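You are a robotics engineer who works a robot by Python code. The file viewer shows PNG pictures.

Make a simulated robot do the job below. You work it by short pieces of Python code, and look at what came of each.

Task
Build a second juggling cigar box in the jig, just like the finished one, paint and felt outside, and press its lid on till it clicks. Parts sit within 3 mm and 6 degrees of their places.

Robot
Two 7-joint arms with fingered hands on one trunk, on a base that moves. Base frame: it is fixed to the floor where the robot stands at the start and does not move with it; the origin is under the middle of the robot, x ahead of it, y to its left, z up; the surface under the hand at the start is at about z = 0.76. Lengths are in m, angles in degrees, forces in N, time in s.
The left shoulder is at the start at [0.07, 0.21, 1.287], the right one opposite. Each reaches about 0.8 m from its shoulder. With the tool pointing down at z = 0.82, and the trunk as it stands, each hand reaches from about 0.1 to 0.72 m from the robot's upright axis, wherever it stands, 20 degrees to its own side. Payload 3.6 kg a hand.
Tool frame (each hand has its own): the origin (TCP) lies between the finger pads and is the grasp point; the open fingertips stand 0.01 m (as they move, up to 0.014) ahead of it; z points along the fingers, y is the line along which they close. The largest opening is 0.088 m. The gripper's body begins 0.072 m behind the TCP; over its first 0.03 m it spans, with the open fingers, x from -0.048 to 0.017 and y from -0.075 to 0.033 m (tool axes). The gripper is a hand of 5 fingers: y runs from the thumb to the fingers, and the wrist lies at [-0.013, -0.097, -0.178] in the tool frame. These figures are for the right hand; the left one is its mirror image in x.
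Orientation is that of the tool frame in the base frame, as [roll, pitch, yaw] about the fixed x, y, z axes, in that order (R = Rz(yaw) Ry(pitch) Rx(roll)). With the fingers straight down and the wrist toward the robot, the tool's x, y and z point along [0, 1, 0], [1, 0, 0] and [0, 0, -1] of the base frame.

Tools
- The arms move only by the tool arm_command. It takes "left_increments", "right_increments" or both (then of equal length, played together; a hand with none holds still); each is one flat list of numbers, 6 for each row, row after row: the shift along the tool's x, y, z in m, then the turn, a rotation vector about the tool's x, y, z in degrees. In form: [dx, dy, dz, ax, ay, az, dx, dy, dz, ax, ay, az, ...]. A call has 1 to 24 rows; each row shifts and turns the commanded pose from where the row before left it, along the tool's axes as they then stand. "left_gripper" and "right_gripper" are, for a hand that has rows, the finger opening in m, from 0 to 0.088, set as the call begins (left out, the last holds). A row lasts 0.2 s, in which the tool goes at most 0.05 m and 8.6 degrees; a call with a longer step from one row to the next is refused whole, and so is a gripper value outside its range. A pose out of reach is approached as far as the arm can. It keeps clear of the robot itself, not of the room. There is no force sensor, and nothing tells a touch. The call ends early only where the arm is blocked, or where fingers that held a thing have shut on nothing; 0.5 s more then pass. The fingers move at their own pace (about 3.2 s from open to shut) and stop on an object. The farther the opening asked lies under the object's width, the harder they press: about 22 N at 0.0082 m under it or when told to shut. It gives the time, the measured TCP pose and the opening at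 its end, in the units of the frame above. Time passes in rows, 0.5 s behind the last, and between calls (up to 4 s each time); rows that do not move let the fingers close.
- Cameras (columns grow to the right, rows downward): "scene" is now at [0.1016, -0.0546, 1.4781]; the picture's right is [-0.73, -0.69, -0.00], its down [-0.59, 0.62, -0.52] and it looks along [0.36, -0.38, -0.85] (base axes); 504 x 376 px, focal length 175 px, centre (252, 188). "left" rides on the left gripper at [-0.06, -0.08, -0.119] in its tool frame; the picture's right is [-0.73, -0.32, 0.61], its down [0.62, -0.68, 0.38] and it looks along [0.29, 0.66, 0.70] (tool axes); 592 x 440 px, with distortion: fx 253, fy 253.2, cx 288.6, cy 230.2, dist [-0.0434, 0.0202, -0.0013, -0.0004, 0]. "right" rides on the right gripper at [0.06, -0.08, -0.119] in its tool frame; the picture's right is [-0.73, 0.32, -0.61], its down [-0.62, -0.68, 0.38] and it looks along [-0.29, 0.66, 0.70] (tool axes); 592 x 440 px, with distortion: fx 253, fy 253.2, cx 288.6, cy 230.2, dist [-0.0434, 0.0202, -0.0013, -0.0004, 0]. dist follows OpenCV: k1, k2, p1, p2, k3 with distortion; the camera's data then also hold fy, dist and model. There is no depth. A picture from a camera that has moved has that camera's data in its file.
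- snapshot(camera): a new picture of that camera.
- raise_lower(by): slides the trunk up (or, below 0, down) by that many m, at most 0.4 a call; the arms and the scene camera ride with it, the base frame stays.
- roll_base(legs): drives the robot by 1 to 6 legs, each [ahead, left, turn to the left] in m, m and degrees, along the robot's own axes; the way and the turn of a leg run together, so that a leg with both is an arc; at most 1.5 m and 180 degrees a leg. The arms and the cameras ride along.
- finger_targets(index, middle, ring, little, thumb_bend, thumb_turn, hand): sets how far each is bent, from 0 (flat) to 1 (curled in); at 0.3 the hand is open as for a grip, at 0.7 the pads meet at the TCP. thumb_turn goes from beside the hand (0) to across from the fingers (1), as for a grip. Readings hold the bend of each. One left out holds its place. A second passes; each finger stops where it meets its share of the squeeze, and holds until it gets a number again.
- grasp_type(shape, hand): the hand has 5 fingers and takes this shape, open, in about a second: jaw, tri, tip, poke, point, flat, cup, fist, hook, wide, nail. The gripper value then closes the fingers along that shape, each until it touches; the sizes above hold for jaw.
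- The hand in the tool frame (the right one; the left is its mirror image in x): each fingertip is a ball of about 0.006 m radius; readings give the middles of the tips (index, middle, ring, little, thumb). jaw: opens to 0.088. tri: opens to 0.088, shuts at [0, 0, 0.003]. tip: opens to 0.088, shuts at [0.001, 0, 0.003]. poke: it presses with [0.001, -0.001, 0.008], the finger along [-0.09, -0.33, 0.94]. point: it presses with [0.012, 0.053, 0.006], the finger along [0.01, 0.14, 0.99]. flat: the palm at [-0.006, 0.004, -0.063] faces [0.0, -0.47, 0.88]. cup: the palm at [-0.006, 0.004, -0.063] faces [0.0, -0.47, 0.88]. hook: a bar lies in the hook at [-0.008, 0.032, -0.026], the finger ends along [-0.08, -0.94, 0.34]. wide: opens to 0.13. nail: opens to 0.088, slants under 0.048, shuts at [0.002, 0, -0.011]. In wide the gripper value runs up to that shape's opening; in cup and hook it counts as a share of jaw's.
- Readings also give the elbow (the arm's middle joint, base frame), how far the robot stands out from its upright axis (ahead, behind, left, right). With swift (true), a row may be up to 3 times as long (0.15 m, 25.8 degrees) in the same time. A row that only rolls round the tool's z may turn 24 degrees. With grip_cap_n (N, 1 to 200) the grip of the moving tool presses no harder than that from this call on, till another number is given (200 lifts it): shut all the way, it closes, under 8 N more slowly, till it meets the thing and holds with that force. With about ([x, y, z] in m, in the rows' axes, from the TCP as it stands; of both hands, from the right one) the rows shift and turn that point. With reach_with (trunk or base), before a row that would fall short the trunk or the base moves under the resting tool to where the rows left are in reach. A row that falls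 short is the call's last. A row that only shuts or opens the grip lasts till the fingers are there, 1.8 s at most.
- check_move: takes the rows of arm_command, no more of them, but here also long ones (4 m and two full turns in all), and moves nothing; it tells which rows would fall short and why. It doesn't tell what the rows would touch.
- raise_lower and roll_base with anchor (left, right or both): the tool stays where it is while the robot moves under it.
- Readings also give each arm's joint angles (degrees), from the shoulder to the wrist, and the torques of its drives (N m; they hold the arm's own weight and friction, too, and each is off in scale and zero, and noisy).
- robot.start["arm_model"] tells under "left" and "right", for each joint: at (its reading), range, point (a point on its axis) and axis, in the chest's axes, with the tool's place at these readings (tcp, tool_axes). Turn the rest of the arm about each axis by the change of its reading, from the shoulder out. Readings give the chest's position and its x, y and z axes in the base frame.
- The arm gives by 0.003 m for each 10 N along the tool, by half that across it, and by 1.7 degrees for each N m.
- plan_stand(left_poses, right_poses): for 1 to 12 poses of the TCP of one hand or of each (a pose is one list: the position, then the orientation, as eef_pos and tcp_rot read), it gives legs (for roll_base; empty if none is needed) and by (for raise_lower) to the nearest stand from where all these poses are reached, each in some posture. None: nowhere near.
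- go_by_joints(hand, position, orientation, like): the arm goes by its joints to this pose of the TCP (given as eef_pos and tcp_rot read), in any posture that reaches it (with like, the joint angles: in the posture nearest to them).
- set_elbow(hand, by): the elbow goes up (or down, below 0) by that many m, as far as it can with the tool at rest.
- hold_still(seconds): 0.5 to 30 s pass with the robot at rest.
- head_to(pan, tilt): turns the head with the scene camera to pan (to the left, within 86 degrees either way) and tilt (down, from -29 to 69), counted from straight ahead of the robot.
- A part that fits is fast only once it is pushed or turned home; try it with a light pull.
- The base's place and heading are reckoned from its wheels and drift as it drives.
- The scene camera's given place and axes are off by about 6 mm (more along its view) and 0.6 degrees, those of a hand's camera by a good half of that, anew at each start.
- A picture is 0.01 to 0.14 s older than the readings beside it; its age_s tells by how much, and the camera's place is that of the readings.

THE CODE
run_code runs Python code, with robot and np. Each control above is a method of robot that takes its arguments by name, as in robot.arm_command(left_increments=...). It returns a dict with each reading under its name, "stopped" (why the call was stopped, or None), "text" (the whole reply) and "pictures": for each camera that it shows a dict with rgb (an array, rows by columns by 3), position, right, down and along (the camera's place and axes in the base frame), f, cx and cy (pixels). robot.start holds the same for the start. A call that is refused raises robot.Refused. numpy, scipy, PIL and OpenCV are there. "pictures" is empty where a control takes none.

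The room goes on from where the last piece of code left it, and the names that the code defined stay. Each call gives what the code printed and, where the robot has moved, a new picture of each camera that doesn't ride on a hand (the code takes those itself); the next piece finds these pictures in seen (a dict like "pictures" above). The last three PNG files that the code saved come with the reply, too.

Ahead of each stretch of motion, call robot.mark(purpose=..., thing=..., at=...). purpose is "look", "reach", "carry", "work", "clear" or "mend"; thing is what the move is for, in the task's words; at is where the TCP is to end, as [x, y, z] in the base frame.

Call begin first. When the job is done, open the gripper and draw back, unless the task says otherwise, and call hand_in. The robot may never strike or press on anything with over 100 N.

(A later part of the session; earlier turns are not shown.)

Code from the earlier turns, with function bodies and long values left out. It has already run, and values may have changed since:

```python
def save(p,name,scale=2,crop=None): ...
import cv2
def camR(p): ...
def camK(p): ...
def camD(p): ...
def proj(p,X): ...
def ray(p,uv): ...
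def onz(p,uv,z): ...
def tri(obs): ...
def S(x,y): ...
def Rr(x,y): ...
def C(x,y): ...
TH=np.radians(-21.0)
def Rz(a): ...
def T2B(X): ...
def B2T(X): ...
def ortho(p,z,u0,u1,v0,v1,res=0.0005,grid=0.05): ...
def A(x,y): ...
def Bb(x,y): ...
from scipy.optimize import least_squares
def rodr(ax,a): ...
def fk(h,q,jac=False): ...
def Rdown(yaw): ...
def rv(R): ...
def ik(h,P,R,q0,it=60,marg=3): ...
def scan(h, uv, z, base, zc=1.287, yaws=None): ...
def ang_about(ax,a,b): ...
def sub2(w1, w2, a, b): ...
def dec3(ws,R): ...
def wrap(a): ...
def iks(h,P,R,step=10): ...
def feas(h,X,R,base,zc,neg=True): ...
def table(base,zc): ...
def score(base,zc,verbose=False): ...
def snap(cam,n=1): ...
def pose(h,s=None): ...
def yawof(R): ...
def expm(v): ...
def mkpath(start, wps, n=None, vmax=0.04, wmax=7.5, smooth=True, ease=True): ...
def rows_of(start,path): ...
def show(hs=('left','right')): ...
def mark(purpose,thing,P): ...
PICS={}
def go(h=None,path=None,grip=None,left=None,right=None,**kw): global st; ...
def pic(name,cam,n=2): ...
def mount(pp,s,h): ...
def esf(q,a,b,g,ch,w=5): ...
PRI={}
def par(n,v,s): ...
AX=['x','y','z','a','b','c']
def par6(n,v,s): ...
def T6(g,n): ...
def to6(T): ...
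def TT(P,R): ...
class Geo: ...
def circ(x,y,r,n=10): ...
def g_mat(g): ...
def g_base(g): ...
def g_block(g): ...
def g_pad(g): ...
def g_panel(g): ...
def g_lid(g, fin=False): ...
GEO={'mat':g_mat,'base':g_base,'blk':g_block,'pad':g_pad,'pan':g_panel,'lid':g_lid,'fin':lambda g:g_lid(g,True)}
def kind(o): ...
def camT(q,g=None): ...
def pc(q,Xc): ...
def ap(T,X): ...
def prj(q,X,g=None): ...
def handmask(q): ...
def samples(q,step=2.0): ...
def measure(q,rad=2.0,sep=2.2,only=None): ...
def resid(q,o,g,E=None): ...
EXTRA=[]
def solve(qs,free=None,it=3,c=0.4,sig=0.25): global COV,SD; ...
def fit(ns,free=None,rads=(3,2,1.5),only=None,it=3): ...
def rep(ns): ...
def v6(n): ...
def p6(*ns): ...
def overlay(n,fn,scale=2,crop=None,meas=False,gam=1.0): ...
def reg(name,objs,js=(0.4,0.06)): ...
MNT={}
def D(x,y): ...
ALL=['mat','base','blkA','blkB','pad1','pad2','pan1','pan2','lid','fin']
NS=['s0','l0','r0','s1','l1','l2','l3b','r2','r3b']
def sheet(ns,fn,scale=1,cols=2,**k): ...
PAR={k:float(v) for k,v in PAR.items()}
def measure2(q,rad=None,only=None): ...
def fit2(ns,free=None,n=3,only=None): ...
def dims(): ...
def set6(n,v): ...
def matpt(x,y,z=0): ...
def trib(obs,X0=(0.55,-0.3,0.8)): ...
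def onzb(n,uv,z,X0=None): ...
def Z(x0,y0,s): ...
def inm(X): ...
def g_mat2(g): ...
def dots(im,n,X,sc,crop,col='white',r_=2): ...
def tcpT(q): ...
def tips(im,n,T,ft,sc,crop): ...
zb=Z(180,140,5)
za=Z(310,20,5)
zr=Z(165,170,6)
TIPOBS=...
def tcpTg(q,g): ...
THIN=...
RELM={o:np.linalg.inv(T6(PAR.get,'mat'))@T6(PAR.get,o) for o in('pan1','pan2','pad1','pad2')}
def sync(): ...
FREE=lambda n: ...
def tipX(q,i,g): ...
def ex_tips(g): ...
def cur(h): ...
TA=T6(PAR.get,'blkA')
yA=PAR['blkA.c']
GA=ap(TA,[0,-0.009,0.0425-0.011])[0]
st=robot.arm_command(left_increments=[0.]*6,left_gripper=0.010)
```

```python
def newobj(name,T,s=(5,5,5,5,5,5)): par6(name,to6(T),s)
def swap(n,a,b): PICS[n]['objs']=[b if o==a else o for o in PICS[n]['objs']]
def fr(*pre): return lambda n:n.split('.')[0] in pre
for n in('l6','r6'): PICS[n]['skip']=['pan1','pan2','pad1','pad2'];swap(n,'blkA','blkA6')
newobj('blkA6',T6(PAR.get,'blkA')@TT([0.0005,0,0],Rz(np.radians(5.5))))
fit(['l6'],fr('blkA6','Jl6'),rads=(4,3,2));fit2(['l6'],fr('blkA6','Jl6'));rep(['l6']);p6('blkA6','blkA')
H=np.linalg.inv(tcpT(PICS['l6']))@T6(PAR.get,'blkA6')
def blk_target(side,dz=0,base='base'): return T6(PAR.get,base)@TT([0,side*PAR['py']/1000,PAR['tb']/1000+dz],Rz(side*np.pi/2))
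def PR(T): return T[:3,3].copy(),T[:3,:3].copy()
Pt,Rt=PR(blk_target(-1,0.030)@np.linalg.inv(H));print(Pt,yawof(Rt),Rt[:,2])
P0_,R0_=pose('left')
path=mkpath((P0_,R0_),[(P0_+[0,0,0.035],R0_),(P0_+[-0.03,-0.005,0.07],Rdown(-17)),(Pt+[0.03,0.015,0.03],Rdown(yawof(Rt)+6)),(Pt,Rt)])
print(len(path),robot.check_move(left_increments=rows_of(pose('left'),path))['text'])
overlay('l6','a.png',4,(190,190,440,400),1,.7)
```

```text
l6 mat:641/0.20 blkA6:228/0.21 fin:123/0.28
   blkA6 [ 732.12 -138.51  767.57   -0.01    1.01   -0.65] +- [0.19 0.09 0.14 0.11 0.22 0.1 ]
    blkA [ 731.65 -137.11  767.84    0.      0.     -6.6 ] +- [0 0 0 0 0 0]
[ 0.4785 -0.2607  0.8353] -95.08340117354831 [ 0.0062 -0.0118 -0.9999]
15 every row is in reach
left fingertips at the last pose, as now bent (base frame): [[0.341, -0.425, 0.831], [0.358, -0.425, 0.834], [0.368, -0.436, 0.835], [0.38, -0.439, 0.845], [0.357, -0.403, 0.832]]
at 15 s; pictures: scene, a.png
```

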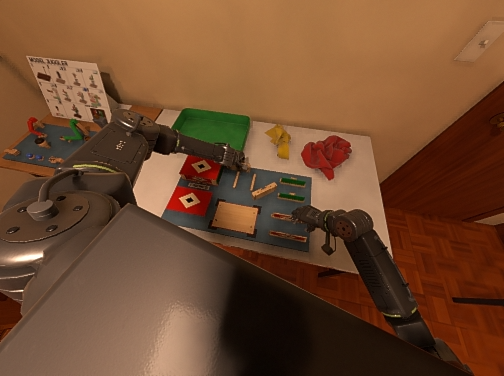

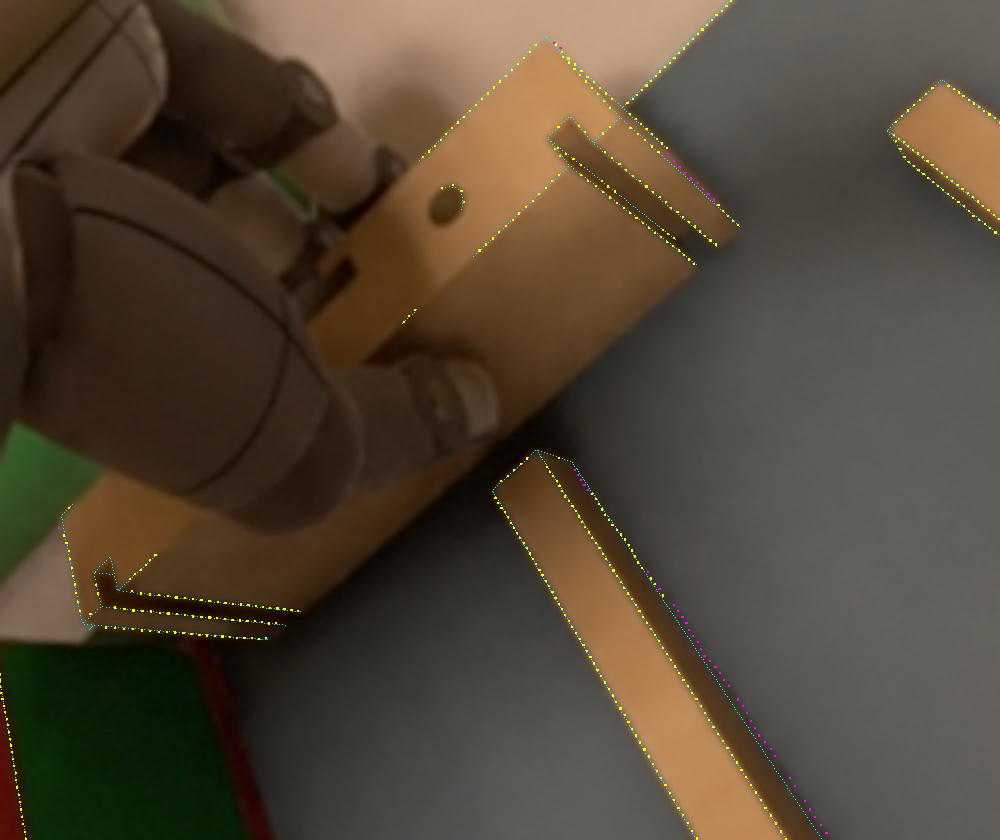

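```python
def g_mat3(g): G=g_mat2(g);G.B=G.B[1:];return G
GEO['mat']=g_mat3
mark('carry','first end block',PR(blk_target(-1)@np.linalg.inv(H))[0])
go('left',path);show(['left']);print(Pt,cur('left')[0])
SKIP=['pan1','pan2','pad1','pad2']
SCENE=list(ALL)
def both(k,held=None,Hh=None,hand='left',n=3,cams=('left','right')):
    ns=[]
    for c_ in cams:
        nm=c_[0]+str(k);pic(nm,c_,n);reg(nm,SCENE+([held] if held else []),js=(0.7,0.08));PICS[nm]['skip']=list(SKIP);ns.append(nm)
    if held: newobj(held,tcpT(PICS[hand[0]+str(k)])@Hh)
    return ns
SCENE.remove('blkA')
ns=both(7,'blkA7',H)
overlay('l7','a.png',2);overlay('r7','b.png',4,(150,0,400,260))
```

```text
t 18.4 stopped None chest [0.0027, -0.3365, 1.2865]
left [ 0.4786 -0.2618  0.8349] yaw -95.3 z [ 0.0042 -0.0109 -0.9999] w 0.0126 q [84.0, 44.1, -142.7, 112.4, 20.1, -5.4, 37.6] tau [9.49, 0.08, 5.67, 0.88, -0.1, 0.64, 0.09]
[ 0.4785 -0.2607  0.8353] [ 0.4793 -0.26    0.8348]
at 18 s; pictures: scene, a.png, b.png
```

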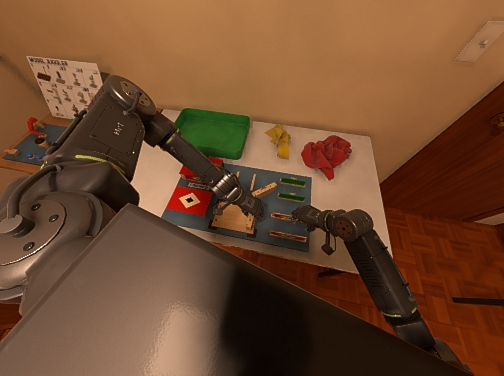

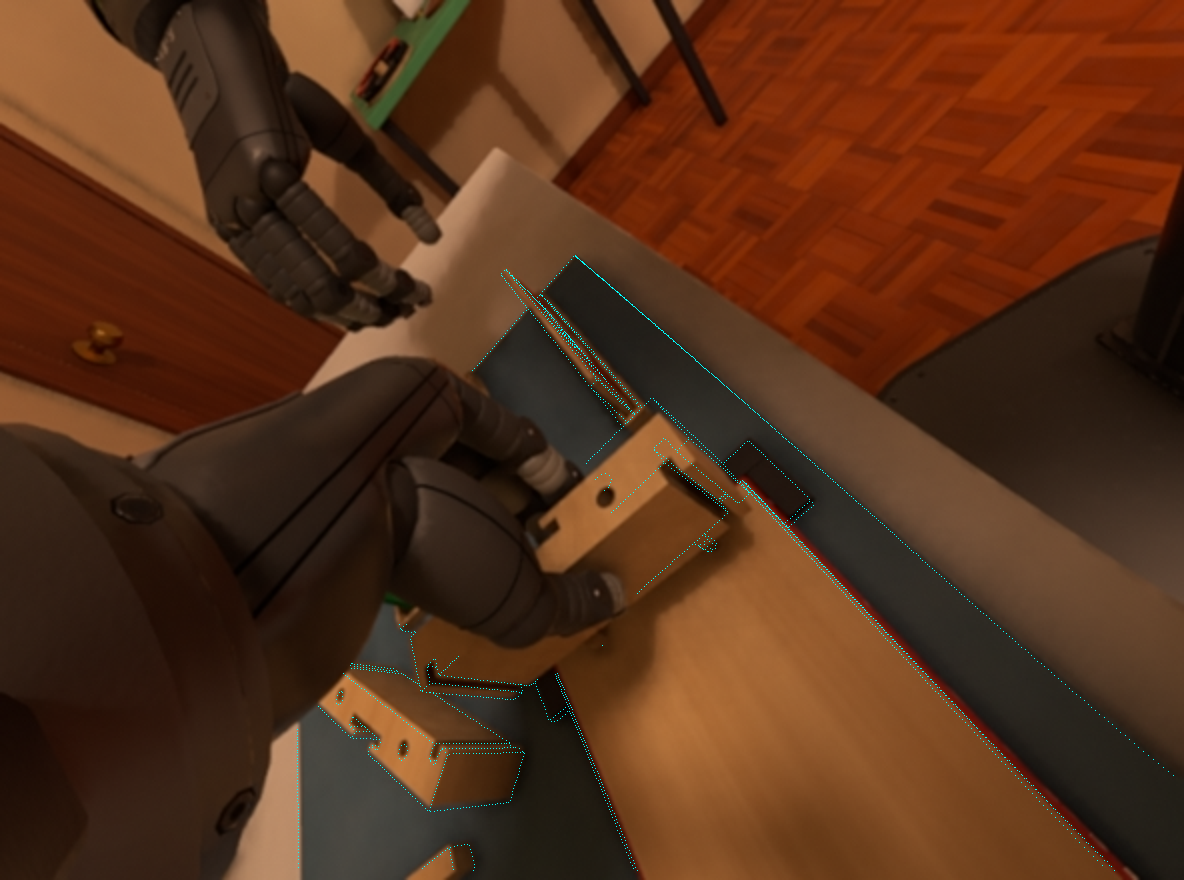

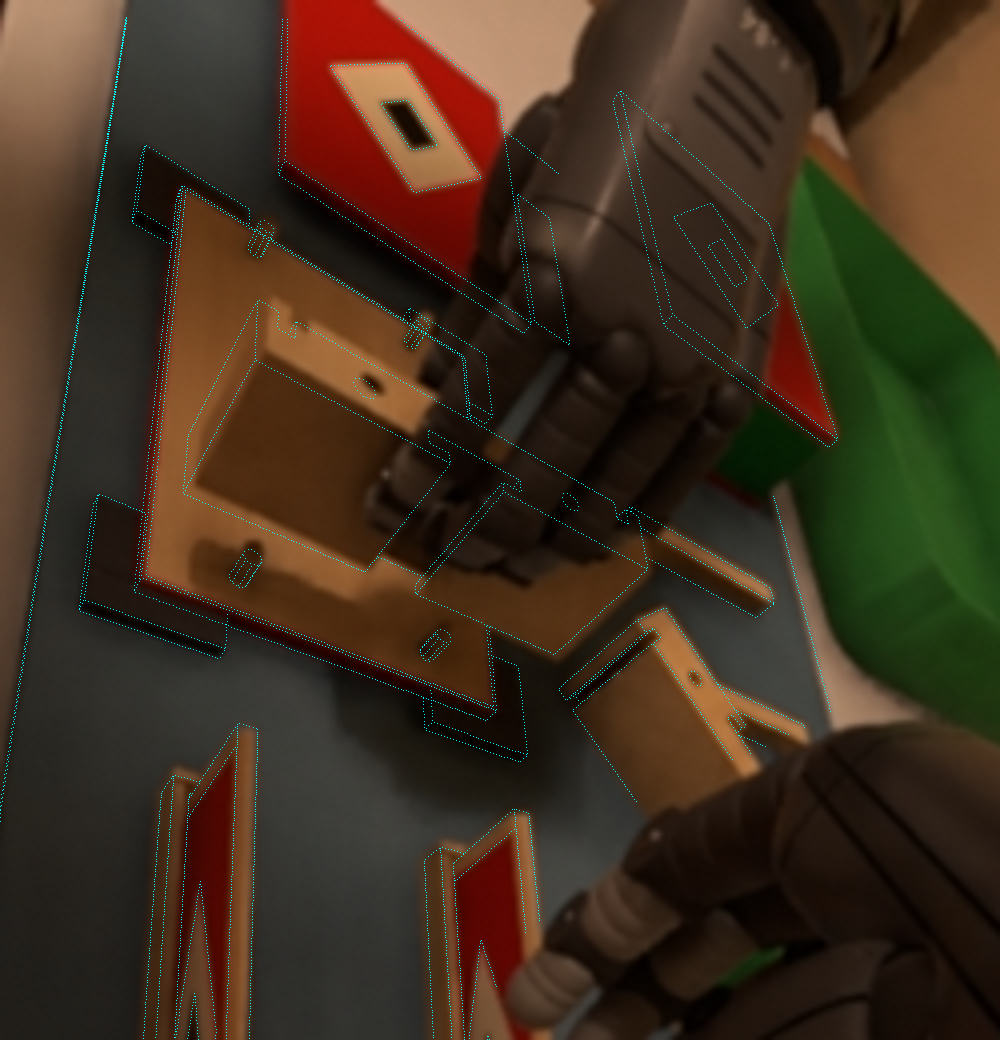

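```python
_hm=handmask
def handmask(q):
    m=_hm(q)
    if q['cam']=='scene' or q.get('old'): return m
    h='left' if q['cam']=='right' else 'right';T=TT(*pose(h,q['st']));sx=1 if h=='left' else -1;ft=np.array(q['st'][h+'_fingertips'])+[0,0,.004]
    caps=[]
    for f in ft[:4]:
        mid=np.array([f[0],f[1]*.6+.022,-.022+min(0,f[2])]);caps+=[(f,mid,.009),(mid,(f[0],.025,-.058),.011)]
    caps+=[((sx*.012,.005,-.075),(sx*.013,-.097,-.178),.036),(ft[4],(0,ft[4][1]*.6-.02,-.03),.011),((0,ft[4][1]*.6-.02,-.03),(0,-.03,-.085),.018)]
    Ci=np.linalg.inv(camT(q))
    for a,b,r_ in caps:
        X=ap(T,np.linspace(a,b,12));Xc=ap(Ci,X)
        for uv,xc in zip(prj(q,X),Xc):
            if xc[2]>.03 and np.hypot(*xc[:2])<2*xc[2]: cv2.circle(m,(int(uv[0]),int(uv[1])),int(r_/xc[2]*q['f']*1.1+3),1,-1)
    return m
def relto(o,T,lab=''):
    v=to6(np.linalg.inv(T)@T6(PAR.get,o));print(lab,o,'rel',np.round(v,2),'+-',np.round([SD.get(o+'.'+k,0) for k in AX],2));return v
def track(ns,o,rads=(5,4,3,2),n=4):
    J=['J'+n_ for n_ in ns];os_=[o] if isinstance(o,str) else list(o)
    fit(ns,fr(*J),rads=(3,2),only=[x for x in PICS[ns[0]]['objs'] if x not in os_])
    if rads: fit(ns,fr(*os_),rads=rads,only=os_)
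    fit2(ns,fr(*os_,*J),n);rep(ns)
track(ns,'blkA7',rads=(9,7,5,4,3,2));relto('blkA7',blk_target(-1));p6('Jl7','Jr7')
overlay('l7','a.png',5,(190,190,420,390),1,.7);overlay('r7','b.png',7,(165,60,320,195),1,.7);overlay('r3b','c.png',12,(180,120,285,190),0,.8)
```

```text
l7 mat:121/0.46 base:172/0.12 blkB:224/0.15 blkA7:115/0.59
r7 mat:209/0.19 base:108/0.19 blkB:88/0.19 lid:131/0.21 fin:19/0.45 blkA7:125/0.45
 blkA7 rel [ 0.51  1.7  30.92 -1.31 -1.14 -1.45] +- [0.07 0.15 0.09 0.1  0.23 0.09]
     Jl7 [ 0.15  1.5   0.05 -0.05 -0.09  0.  ] +- [0.16 0.17 0.14 0.05 0.04 0.03]
     Jr7 [ 0.18 -0.03 -0.2  -0.05  0.03  0.03] +- [0.21 0.14 0.2  0.02 0.03 0.02]
at 18 s; pictures: a.png, b.png, c.png
```

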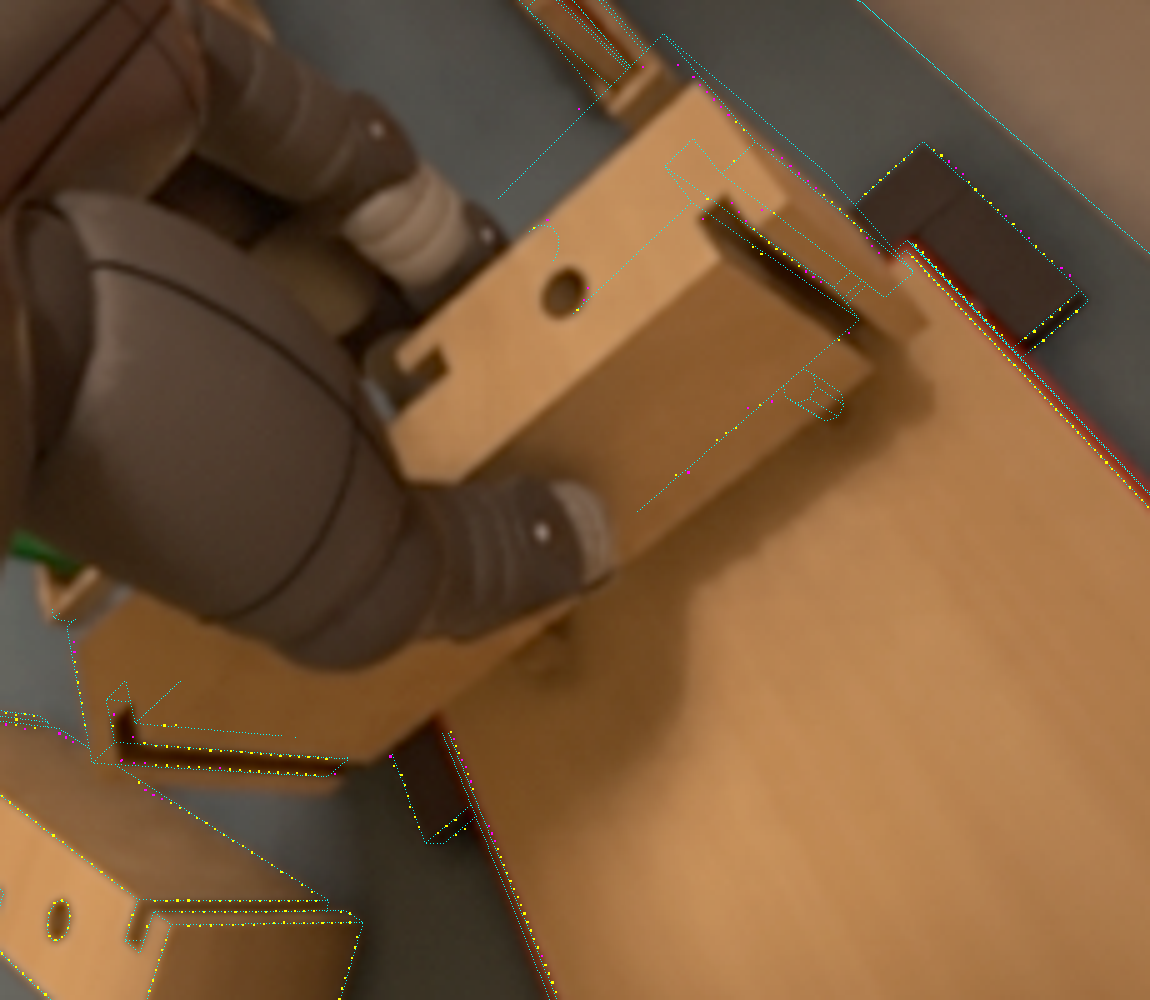

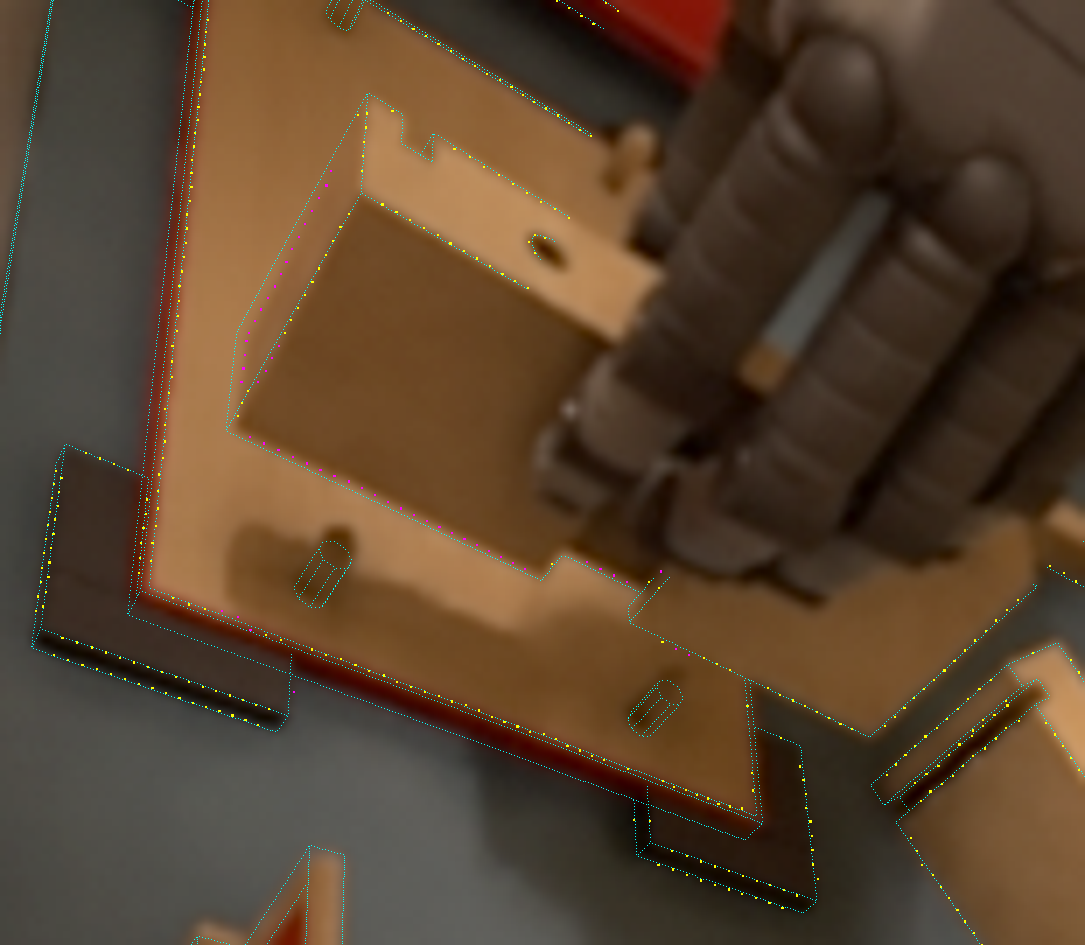

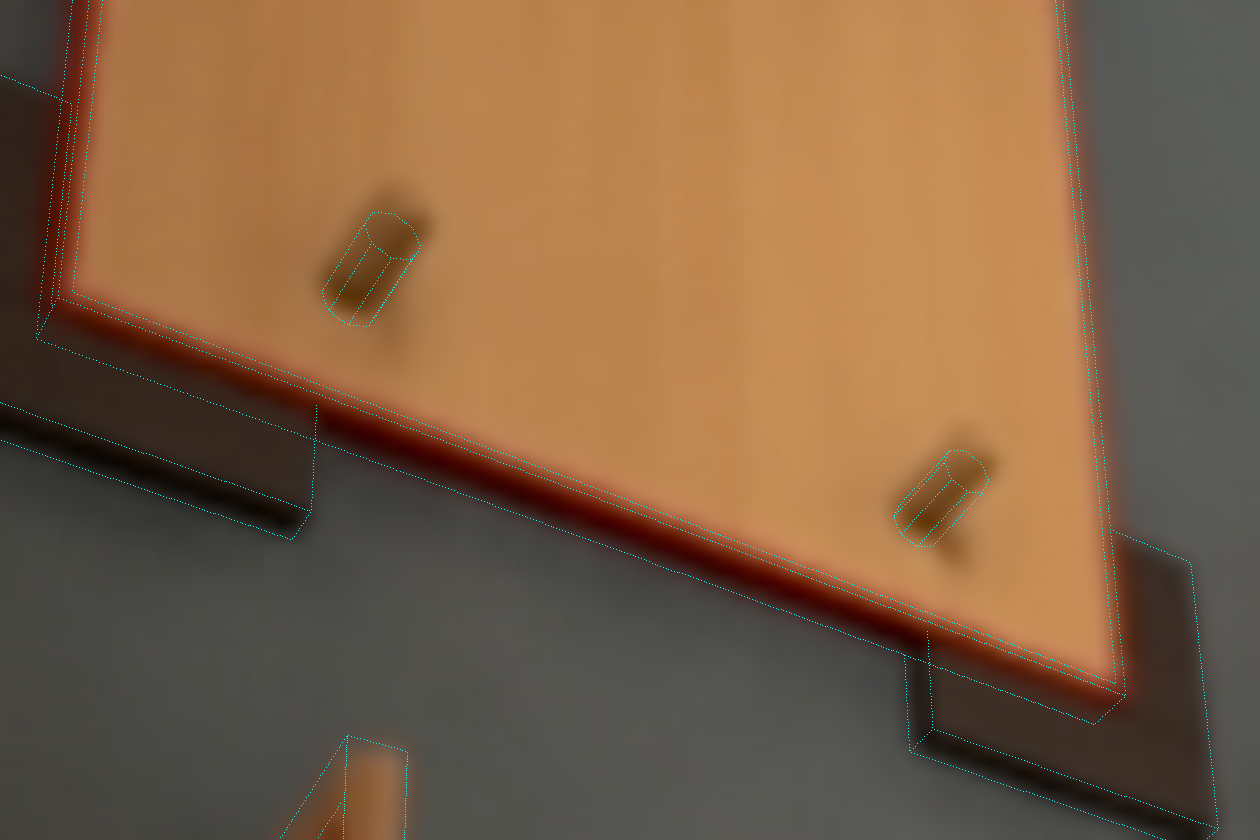

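```python
def pnp(o,obs):
    v0=v6(o)
    def f(v):
        d=dict(zip([o+'.'+k for k in AX],v));T=T6(d.get,o)
        return np.r_[np.concatenate([prj(PICS[n],ap(T,np.array(X)/1000.))[0]-uv for n,X,uv in obs]),(v-v0)/15]
    r_=least_squares(f,v0);set6(o,r_.x);print('pnp',np.round(r_.fun[:-6],1))
z=Z(190,190,5)
pnp('blkA7',[('l7',(10.1,-57.6,42.5),z(696,82)),('l7',(-10.1,-57.6,42.5),z(788,197)),('l7',(0,-31,42.5),z(564,293)),('l7',(-10.1,-48.5,0),z(874,368)),('l7',(-10.1,48.5,0),z(372,762)),('l7',(-10.1,57.6,42.5),z(97,779))])
par('ph',11.5,0)
track(ns,'blkA7',rads=(3,2));relto('blkA7',blk_target(-1))
NS+=['l6','l7','r7']
for n in NS:
    for k in 'xyz': PRI['J'+n+'.'+k]=(0,.7)
    for k in 'abc': PRI['J'+n+'.'+k]=(0,.08)
fit2(NS,FREE,3);sync();rep(NS);p6('Mleft','Mright','mat','base',*['J'+n for n in NS]);dims();relto('blkA7',blk_target(-1))
overlay('l7','a.png',5,(190,190,420,390),1,.7);overlay('r7','b.png',7,(165,60,320,195),1,.7)
```

```text
pnp [ 0.1  0.1 -0.3  0.2 -0.1 -0.2  0.5 -0.3 -0.7  0.2  0.5  0. ]
l7 mat:122/0.48 base:171/0.11 blkB:222/0.14 blkA7:261/0.11
r7 mat:209/0.19 base:109/0.19 blkB:87/0.19 lid:131/0.20 fin:18/0.44 blkA7:125/0.17
 blkA7 rel [-2.64  3.91 28.51 -0.07 -1.64 -3.42] +- [0.06 0.08 0.07 0.06 0.11 0.05]
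s0 mat:105/0.16 base:34/0.37 blkA:25/0.12 blkB:33/0.12 lid:76/0.27 fin:69/0.45
l0 mat:204/0.10 blkA:26/0.23 lid:206/0.17 fin:301/0.24
r0 mat:308/0.20 base:139/0.15 blkA:112/0.17 blkB:140/0.18 lid:70/0.16 fin:88/0.15
s1 mat:114/0.20 base:41/0.22 blkA:32/0.16 blkB:36/0.14 lid:95/0.26 fin:83/0.37
l1 mat:115/0.18 blkA:95/0.18 blkB:76/0.23
l2 mat:362/0.14 blkA:136/0.10 blkB:235/0.19 fin:137/0.21
l3b mat:373/0.10 blkA:180/0.17 blkB:82/0.17 fin:251/0.16
r2 mat:174/0.19 base:84/0.28 blkA:92/0.11 blkB:141/0.18 fin:45/0.43
r3b mat:263/0.19 base:136/0.22 blkA:109/0.11 blkB:90/0.17 lid:183/0.31 fin:182/0.38
l4 mat:569/0.09 blkA:246/0.15 fin:156/0.22
l5 mat:638/0.10 blkA:276/0.17 fin:124/0.38
l6 mat:636/0.12 blkA6:259/0.15 fin:124/0.18
l7 mat:121/0.30 base:169/0.11 blkB:224/0.13 blkA7:259/0.11
r7 mat:220/0.19 base:101/0.18 blkB:86/0.19 lid:132/0.19 fin:18/0.51 blkA7:126/0.11
   Mleft [ 4.08  1.56 -5.46 -0.25  0.08 -0.14] +- [0.57 0.51 0.8  0.07 0.06 0.07]
  Mright [-0.88 -0.4   2.36  0.21  0.14 -0.07] +- [0.63 0.64 0.96 0.08 0.08 0.07]
     mat [ 485.22 -187.84  767.54    0.      0.      0.67] +- [0.46 0.4  0.95 0.   0.   0.09]
    base [ 485.53 -187.49  767.55    0.      0.      0.6 ] +- [0.48 0.55 0.95 0.   0.   0.11]
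     Js0 [-0.06 -0.11  0.16  0.02  0.01 -0.  ] +- [0.66 0.66 0.66 0.07 0.07 0.07]
     Jl0 [-0.54  0.04 -0.73  0.04  0.03 -0.06] +- [0.59 0.6  0.54 0.07 0.07 0.06]
     Jr0 [ 0.31 -0.13 -0.08 -0.01  0.02  0.03] +- [0.58 0.59 0.55 0.05 0.05 0.05]
     Js1 [ 0.09  0.1  -0.13 -0.02 -0.01  0.  ] +- [0.66 0.65 0.66 0.07 0.07 0.07]
     Jl1 [ 0.51 -0.27 -0.14  0.04  0.05  0.05] +- [0.52 0.53 0.52 0.06 0.06 0.05]
     Jl2 [-0.3  -0.07  0.17 -0.01 -0.05 -0.01] +- [0.34 0.34 0.31 0.05 0.05 0.04]
    Jl3b [ 0.96  0.33  1.77 -0.03 -0.09  0.02] +- [0.32 0.34 0.29 0.05 0.05 0.04]
     Jr2 [-0.39  0.33  0.09  0.06 -0.05 -0.08] +- [0.47 0.44 0.46 0.05 0.05 0.05]
    Jr3b [ 0.04 -0.18  0.25  0.01  0.01  0.03] +- [0.39 0.4  0.43 0.04 0.05 0.04]
     Jl4 [ 0.08 -0.23 -0.33 -0.03  0.02  0.06] +- [0.31 0.33 0.31 0.06 0.06 0.04]
     Jl5 [-0.53 -0.21 -0.71  0.01  0.   -0.01] +- [0.29 0.32 0.32 0.06 0.05 0.04]
     Jl6 [-0.48 -0.14 -0.57 -0.01  0.06 -0.05] +- [0.3  0.33 0.32 0.06 0.06 0.04]
     Jl7 [ 0.43  0.8   0.44 -0.03 -0.04 -0.  ] +- [0.46 0.56 0.46 0.06 0.05 0.05]
     Jr7 [-0.14 -0.26 -0.13 -0.04  0.03  0.03] +- [0.4  0.4  0.42 0.05 0.05 0.04]
{'m_x0': -80.0, 'm_x1': 269.1, 'm_y0': -309.0, 'm_y1': 309.58, 's_y': 39.95, 's_yc': -0.11, 's_x0': 135.05, 's_x1': 224.89, 's_w': 4.92, 's_h': 11.45, 'j_a': 69.59, 'j_b': 99.61, 'j_w': 12.58, 'j_l': 36.74, 'j_h': 4.53, 'lb_x0': 104.62, 'lb_x1': 125.51, 'lb_y0': 154.69, 'lb_y1': 255.15, 'sp1_x': -39.17, 'sp2_x': 36.53, 'sf1_x': 133.15, 'sf2_x': 213.08, 'st_y': -219.65, 'sp_a': 6.3, 'sp_b': 73.43, 'sf_a': 9.74, 'sf_b': 59.06, 'st_h': 8.78, 'W': 56.92, 'L': 87.45, 'tb': 5.77, 'b_in': 1.16, 'hy': 31.04, 'py': 75.0, 'ph': 11.5, 'bt': 10.11, 'bl': 57.54, 'bh': 42.59, 'gy': 50.57, 'gw': 2.19, 'gd': 6.0, 'tn': 8.06, 'tk': 13.77, 'td0': 3.37, 'td1': 7.8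, 'hx': -0.03, 'hr': 2.93, 'ft': 3.51, 'fl': 53.67, 'fh': 41.28, 'kn': 6.74, 'kk': 13.81, 'kd0': 4.02, 'kd1': 7.63, 'kz0': 0.0, 'kz1': 41.9, 'pt': 2.25, 'pl': 68.91, 'pnh': 41.5, 'pr': 62.99, 'pd_a': 40.16, 'pd_b': 15.34, 'pe_a': 13.63, 'pe_b': 4.79, 'lW': 56.95, 'lL': 87.6, 'lt': 5.6, 'ld_a': 38.32, 'ld_b': 50.21, 'le_a': 14.4, 'le_b': 19.24, 'bias': 0.0, 'duleft': -0.39, 'dvleft': -0.45, 'duright': -0.65, 'dvright': -0.45, 'duscene': -0.52, 'dvscene': -0.52, 'tip_z': 4.16, 'tip_y': 0.67, 'thm_z': 4.45, 'thm_y': 0.24, 'thm_x': 0.6}
 blkA7 rel [-2.36  3.93 28.76 -0.04 -1.64 -3.36] +- [0.47 0.38 0.94 0.07 0.12 0.1 ]
at 18 s; pictures: a.png, b.png
```

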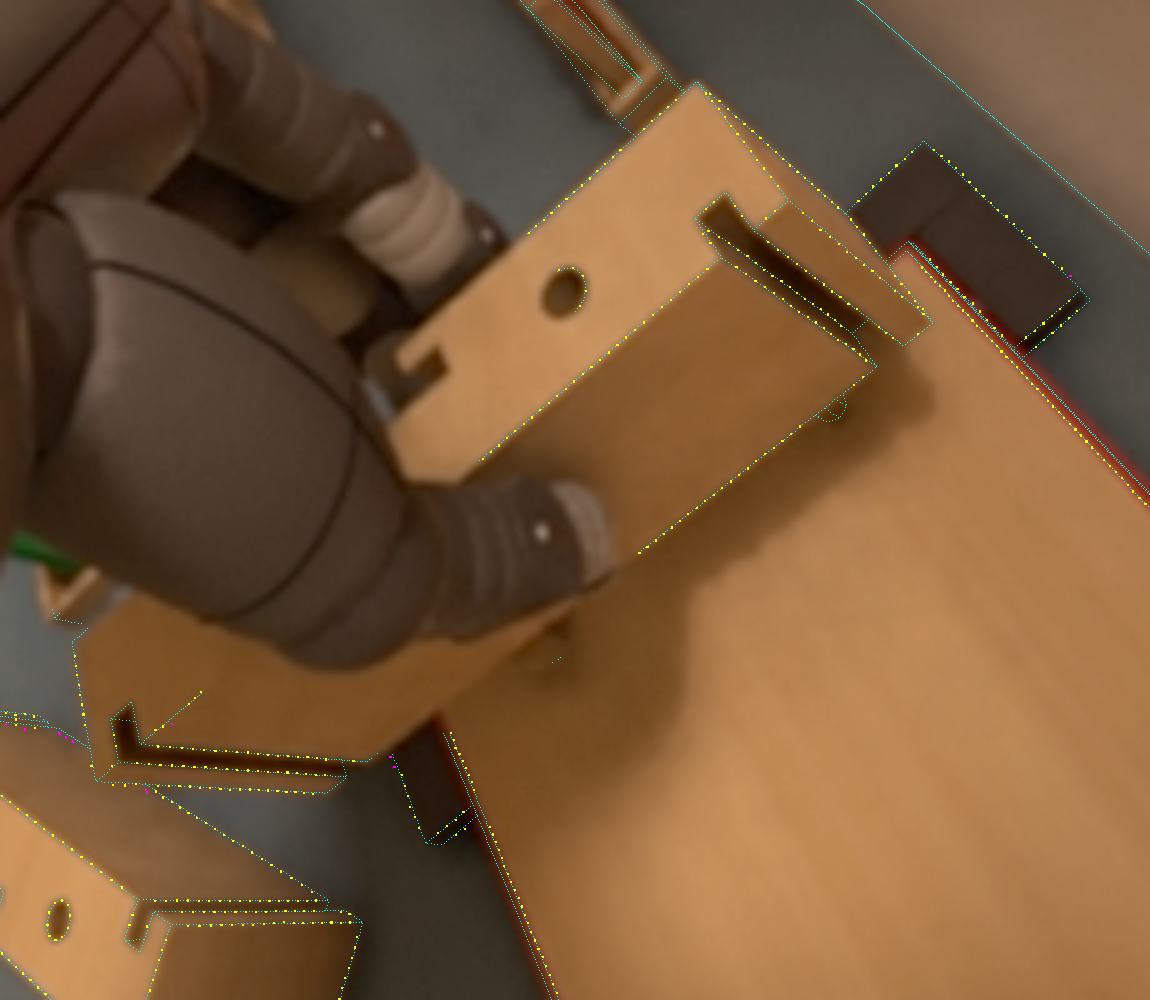

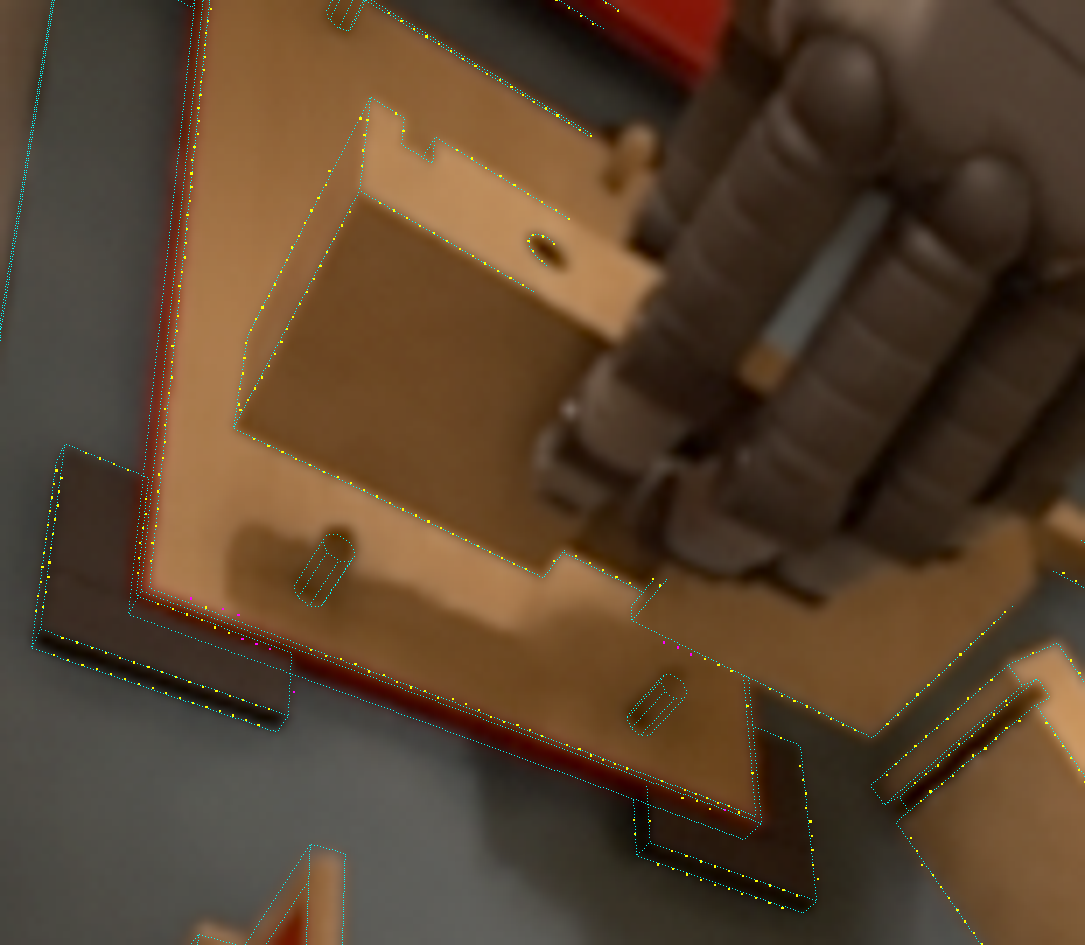

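```python
def servo(h,k,o,targets,n=None,grip=None,**kw):
    # move so that held object o (seen in picture k) passes through the target poses
    global st
    T0=tcpT(PICS[h[0]+str(k)]);Hh=np.linalg.inv(T0)@T6(PAR.get,o)
    path=[PR(T@np.linalg.inv(Hh)) for T in targets]
    if n: path=mkpath(PR(T0),path,n=n)
    a={h+'_increments':rows_of(PR(T0),path)}
    if grip is not None: a[h+'_gripper']=grip
    st=robot.arm_command(**a,**kw);show([h]);return Hh
H=servo('left',7,'blkA7',[blk_target(-1,0.017)],n=3)
ns=both(8,'blkA8',H);track(ns,'blkA8',rads=(3,2));relto('blkA8',blk_target(-1))
overlay('l8','a.png',4,(190,190,420,390),1,.7);overlay('r8','b.png',7,(165,60,320,195),1,.7)
```

```text
t 19.6 stopped None chest [0.0026, -0.3365, 1.2865]
left [ 0.4741 -0.2657  0.8234] yaw -91.8 z [ 0.0111  0.0189 -0.9998] w 0.0128 q [79.5, 44.4, -138.6, 112.4, 19.7, -10.8, 38.7] tau [9.07, 1.18, 5.83, 0.92, -0.09, 0.59, 0.11]
l8 mat:134/0.34 base:154/0.14 blkB:185/0.14 blkA8:257/0.11
r8 mat:215/0.21 base:96/0.18 blkB:88/0.17 lid:116/0.17 fin:25/0.41 blkA8:97/0.13
 blkA8 rel [ 0.82 -0.42 17.8   0.02 -0.14  0.73] +- [0.06 0.08 0.08 0.06 0.12 0.05]
at 20 s; pictures: scene, a.png, b.png
```

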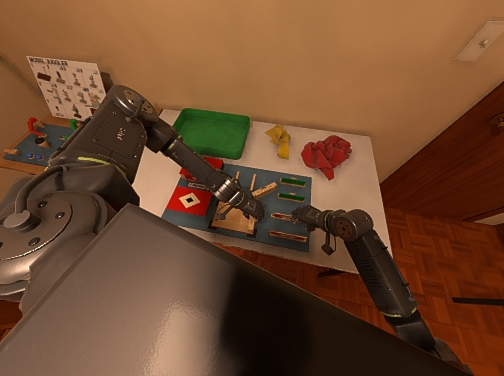

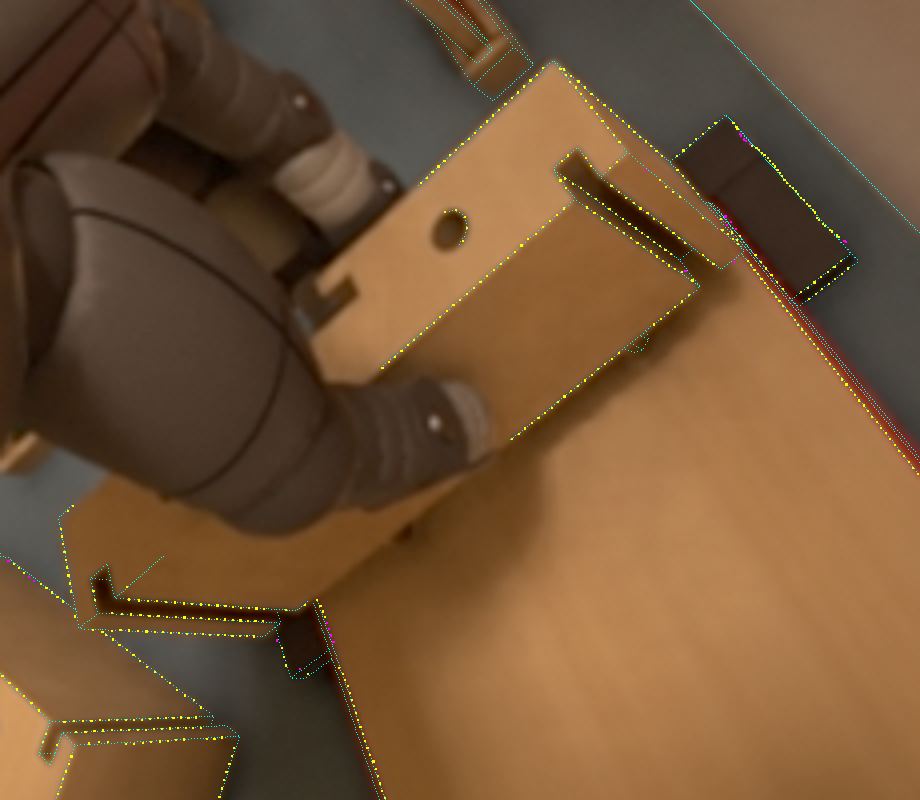

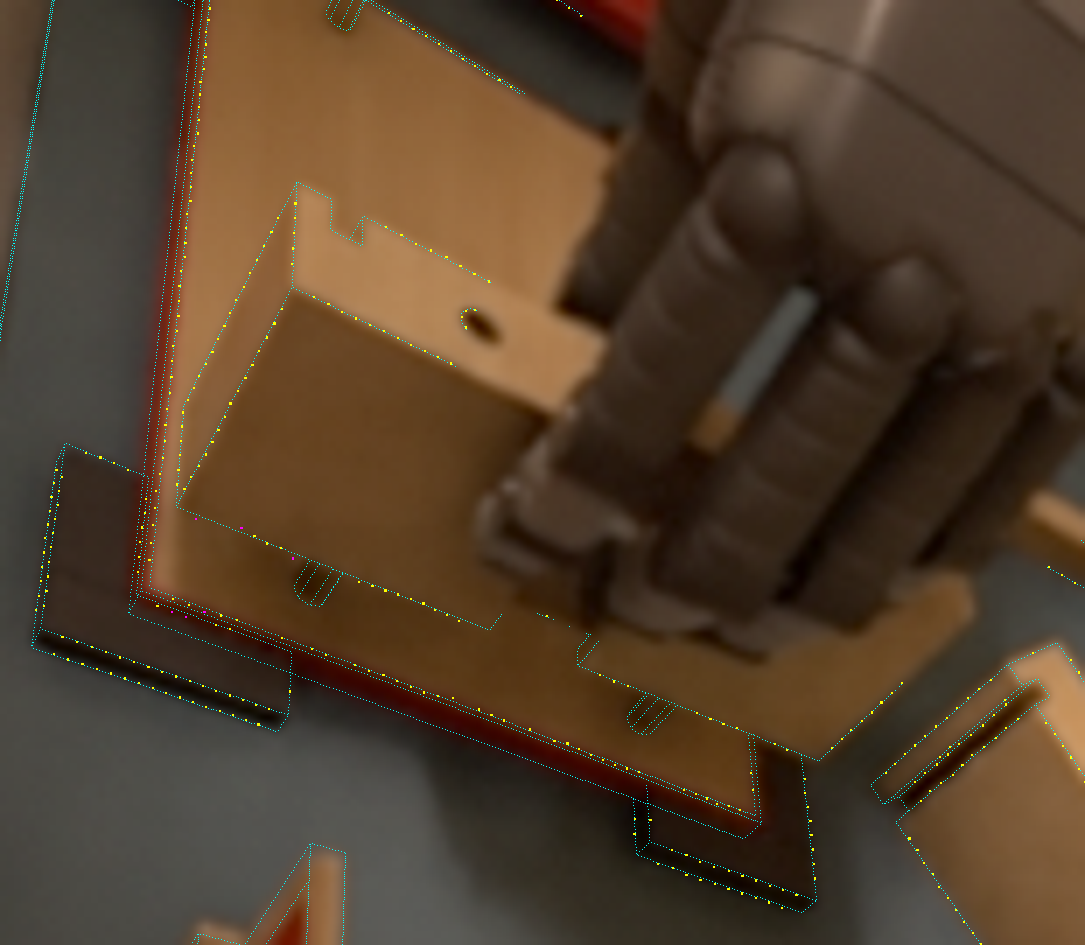

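```python
def off6(v): d=dict(zip(['o.'+k for k in AX],v));return T6(d.get,'o')
Hp=H
H=servo('left',8,'blkA8',[blk_target(-1)@off6([0.2,-0.1,z_,0,0,0.2]) for z_ in(15.5,13,10.5,8)])
print('slip before',np.round(to6(np.linalg.inv(Hp)@H),2))
ns=both(9,'blkA9',H);track(ns,'blkA9',rads=(3,2));relto('blkA9',blk_target(-1));relto('blkA9',tcpT(PICS['l9'])@H,'slip')
overlay('l9','a.png',4,(190,190,420,390),1,.7);overlay('r9','b.png',7,(165,60,320,195),1,.7)
```

```text
t 21.2 stopped None chest [0.0027, -0.3363, 1.2865]
left [ 0.4751 -0.2633  0.8137] yaw -92.3 z [ 0.0059  0.0172 -0.9998] w 0.012 q [77.8, 43.7, -138.2, 110.2, 19.3, -9.6, 38.3] tau [9.01, 0.36, 5.36, 1.33, -0.03, 0.59, 0.11]
slip before [ 0.18 -0.37  0.14 -0.25 -0.17  0.84]
l9 mat:93/0.24 base:152/0.09 blkB:175/0.14 blkA9:177/1.04
r9 mat:213/0.24 base:83/0.28 blkB:89/0.18 lid:114/0.21 fin:33/0.46 blkA9:78/0.80
 blkA9 rel [-0.1   0.1   7.95 -1.77  2.35  1.43] +- [0.08 0.14 0.15 0.13 0.22 0.11]
slip blkA9 rel [-0.03 -0.46  0.43 -1.58  2.58  1.04] +- [0.08 0.14 0.15 0.13 0.22 0.11]
at 21 s; pictures: scene, a.png, b.png
```

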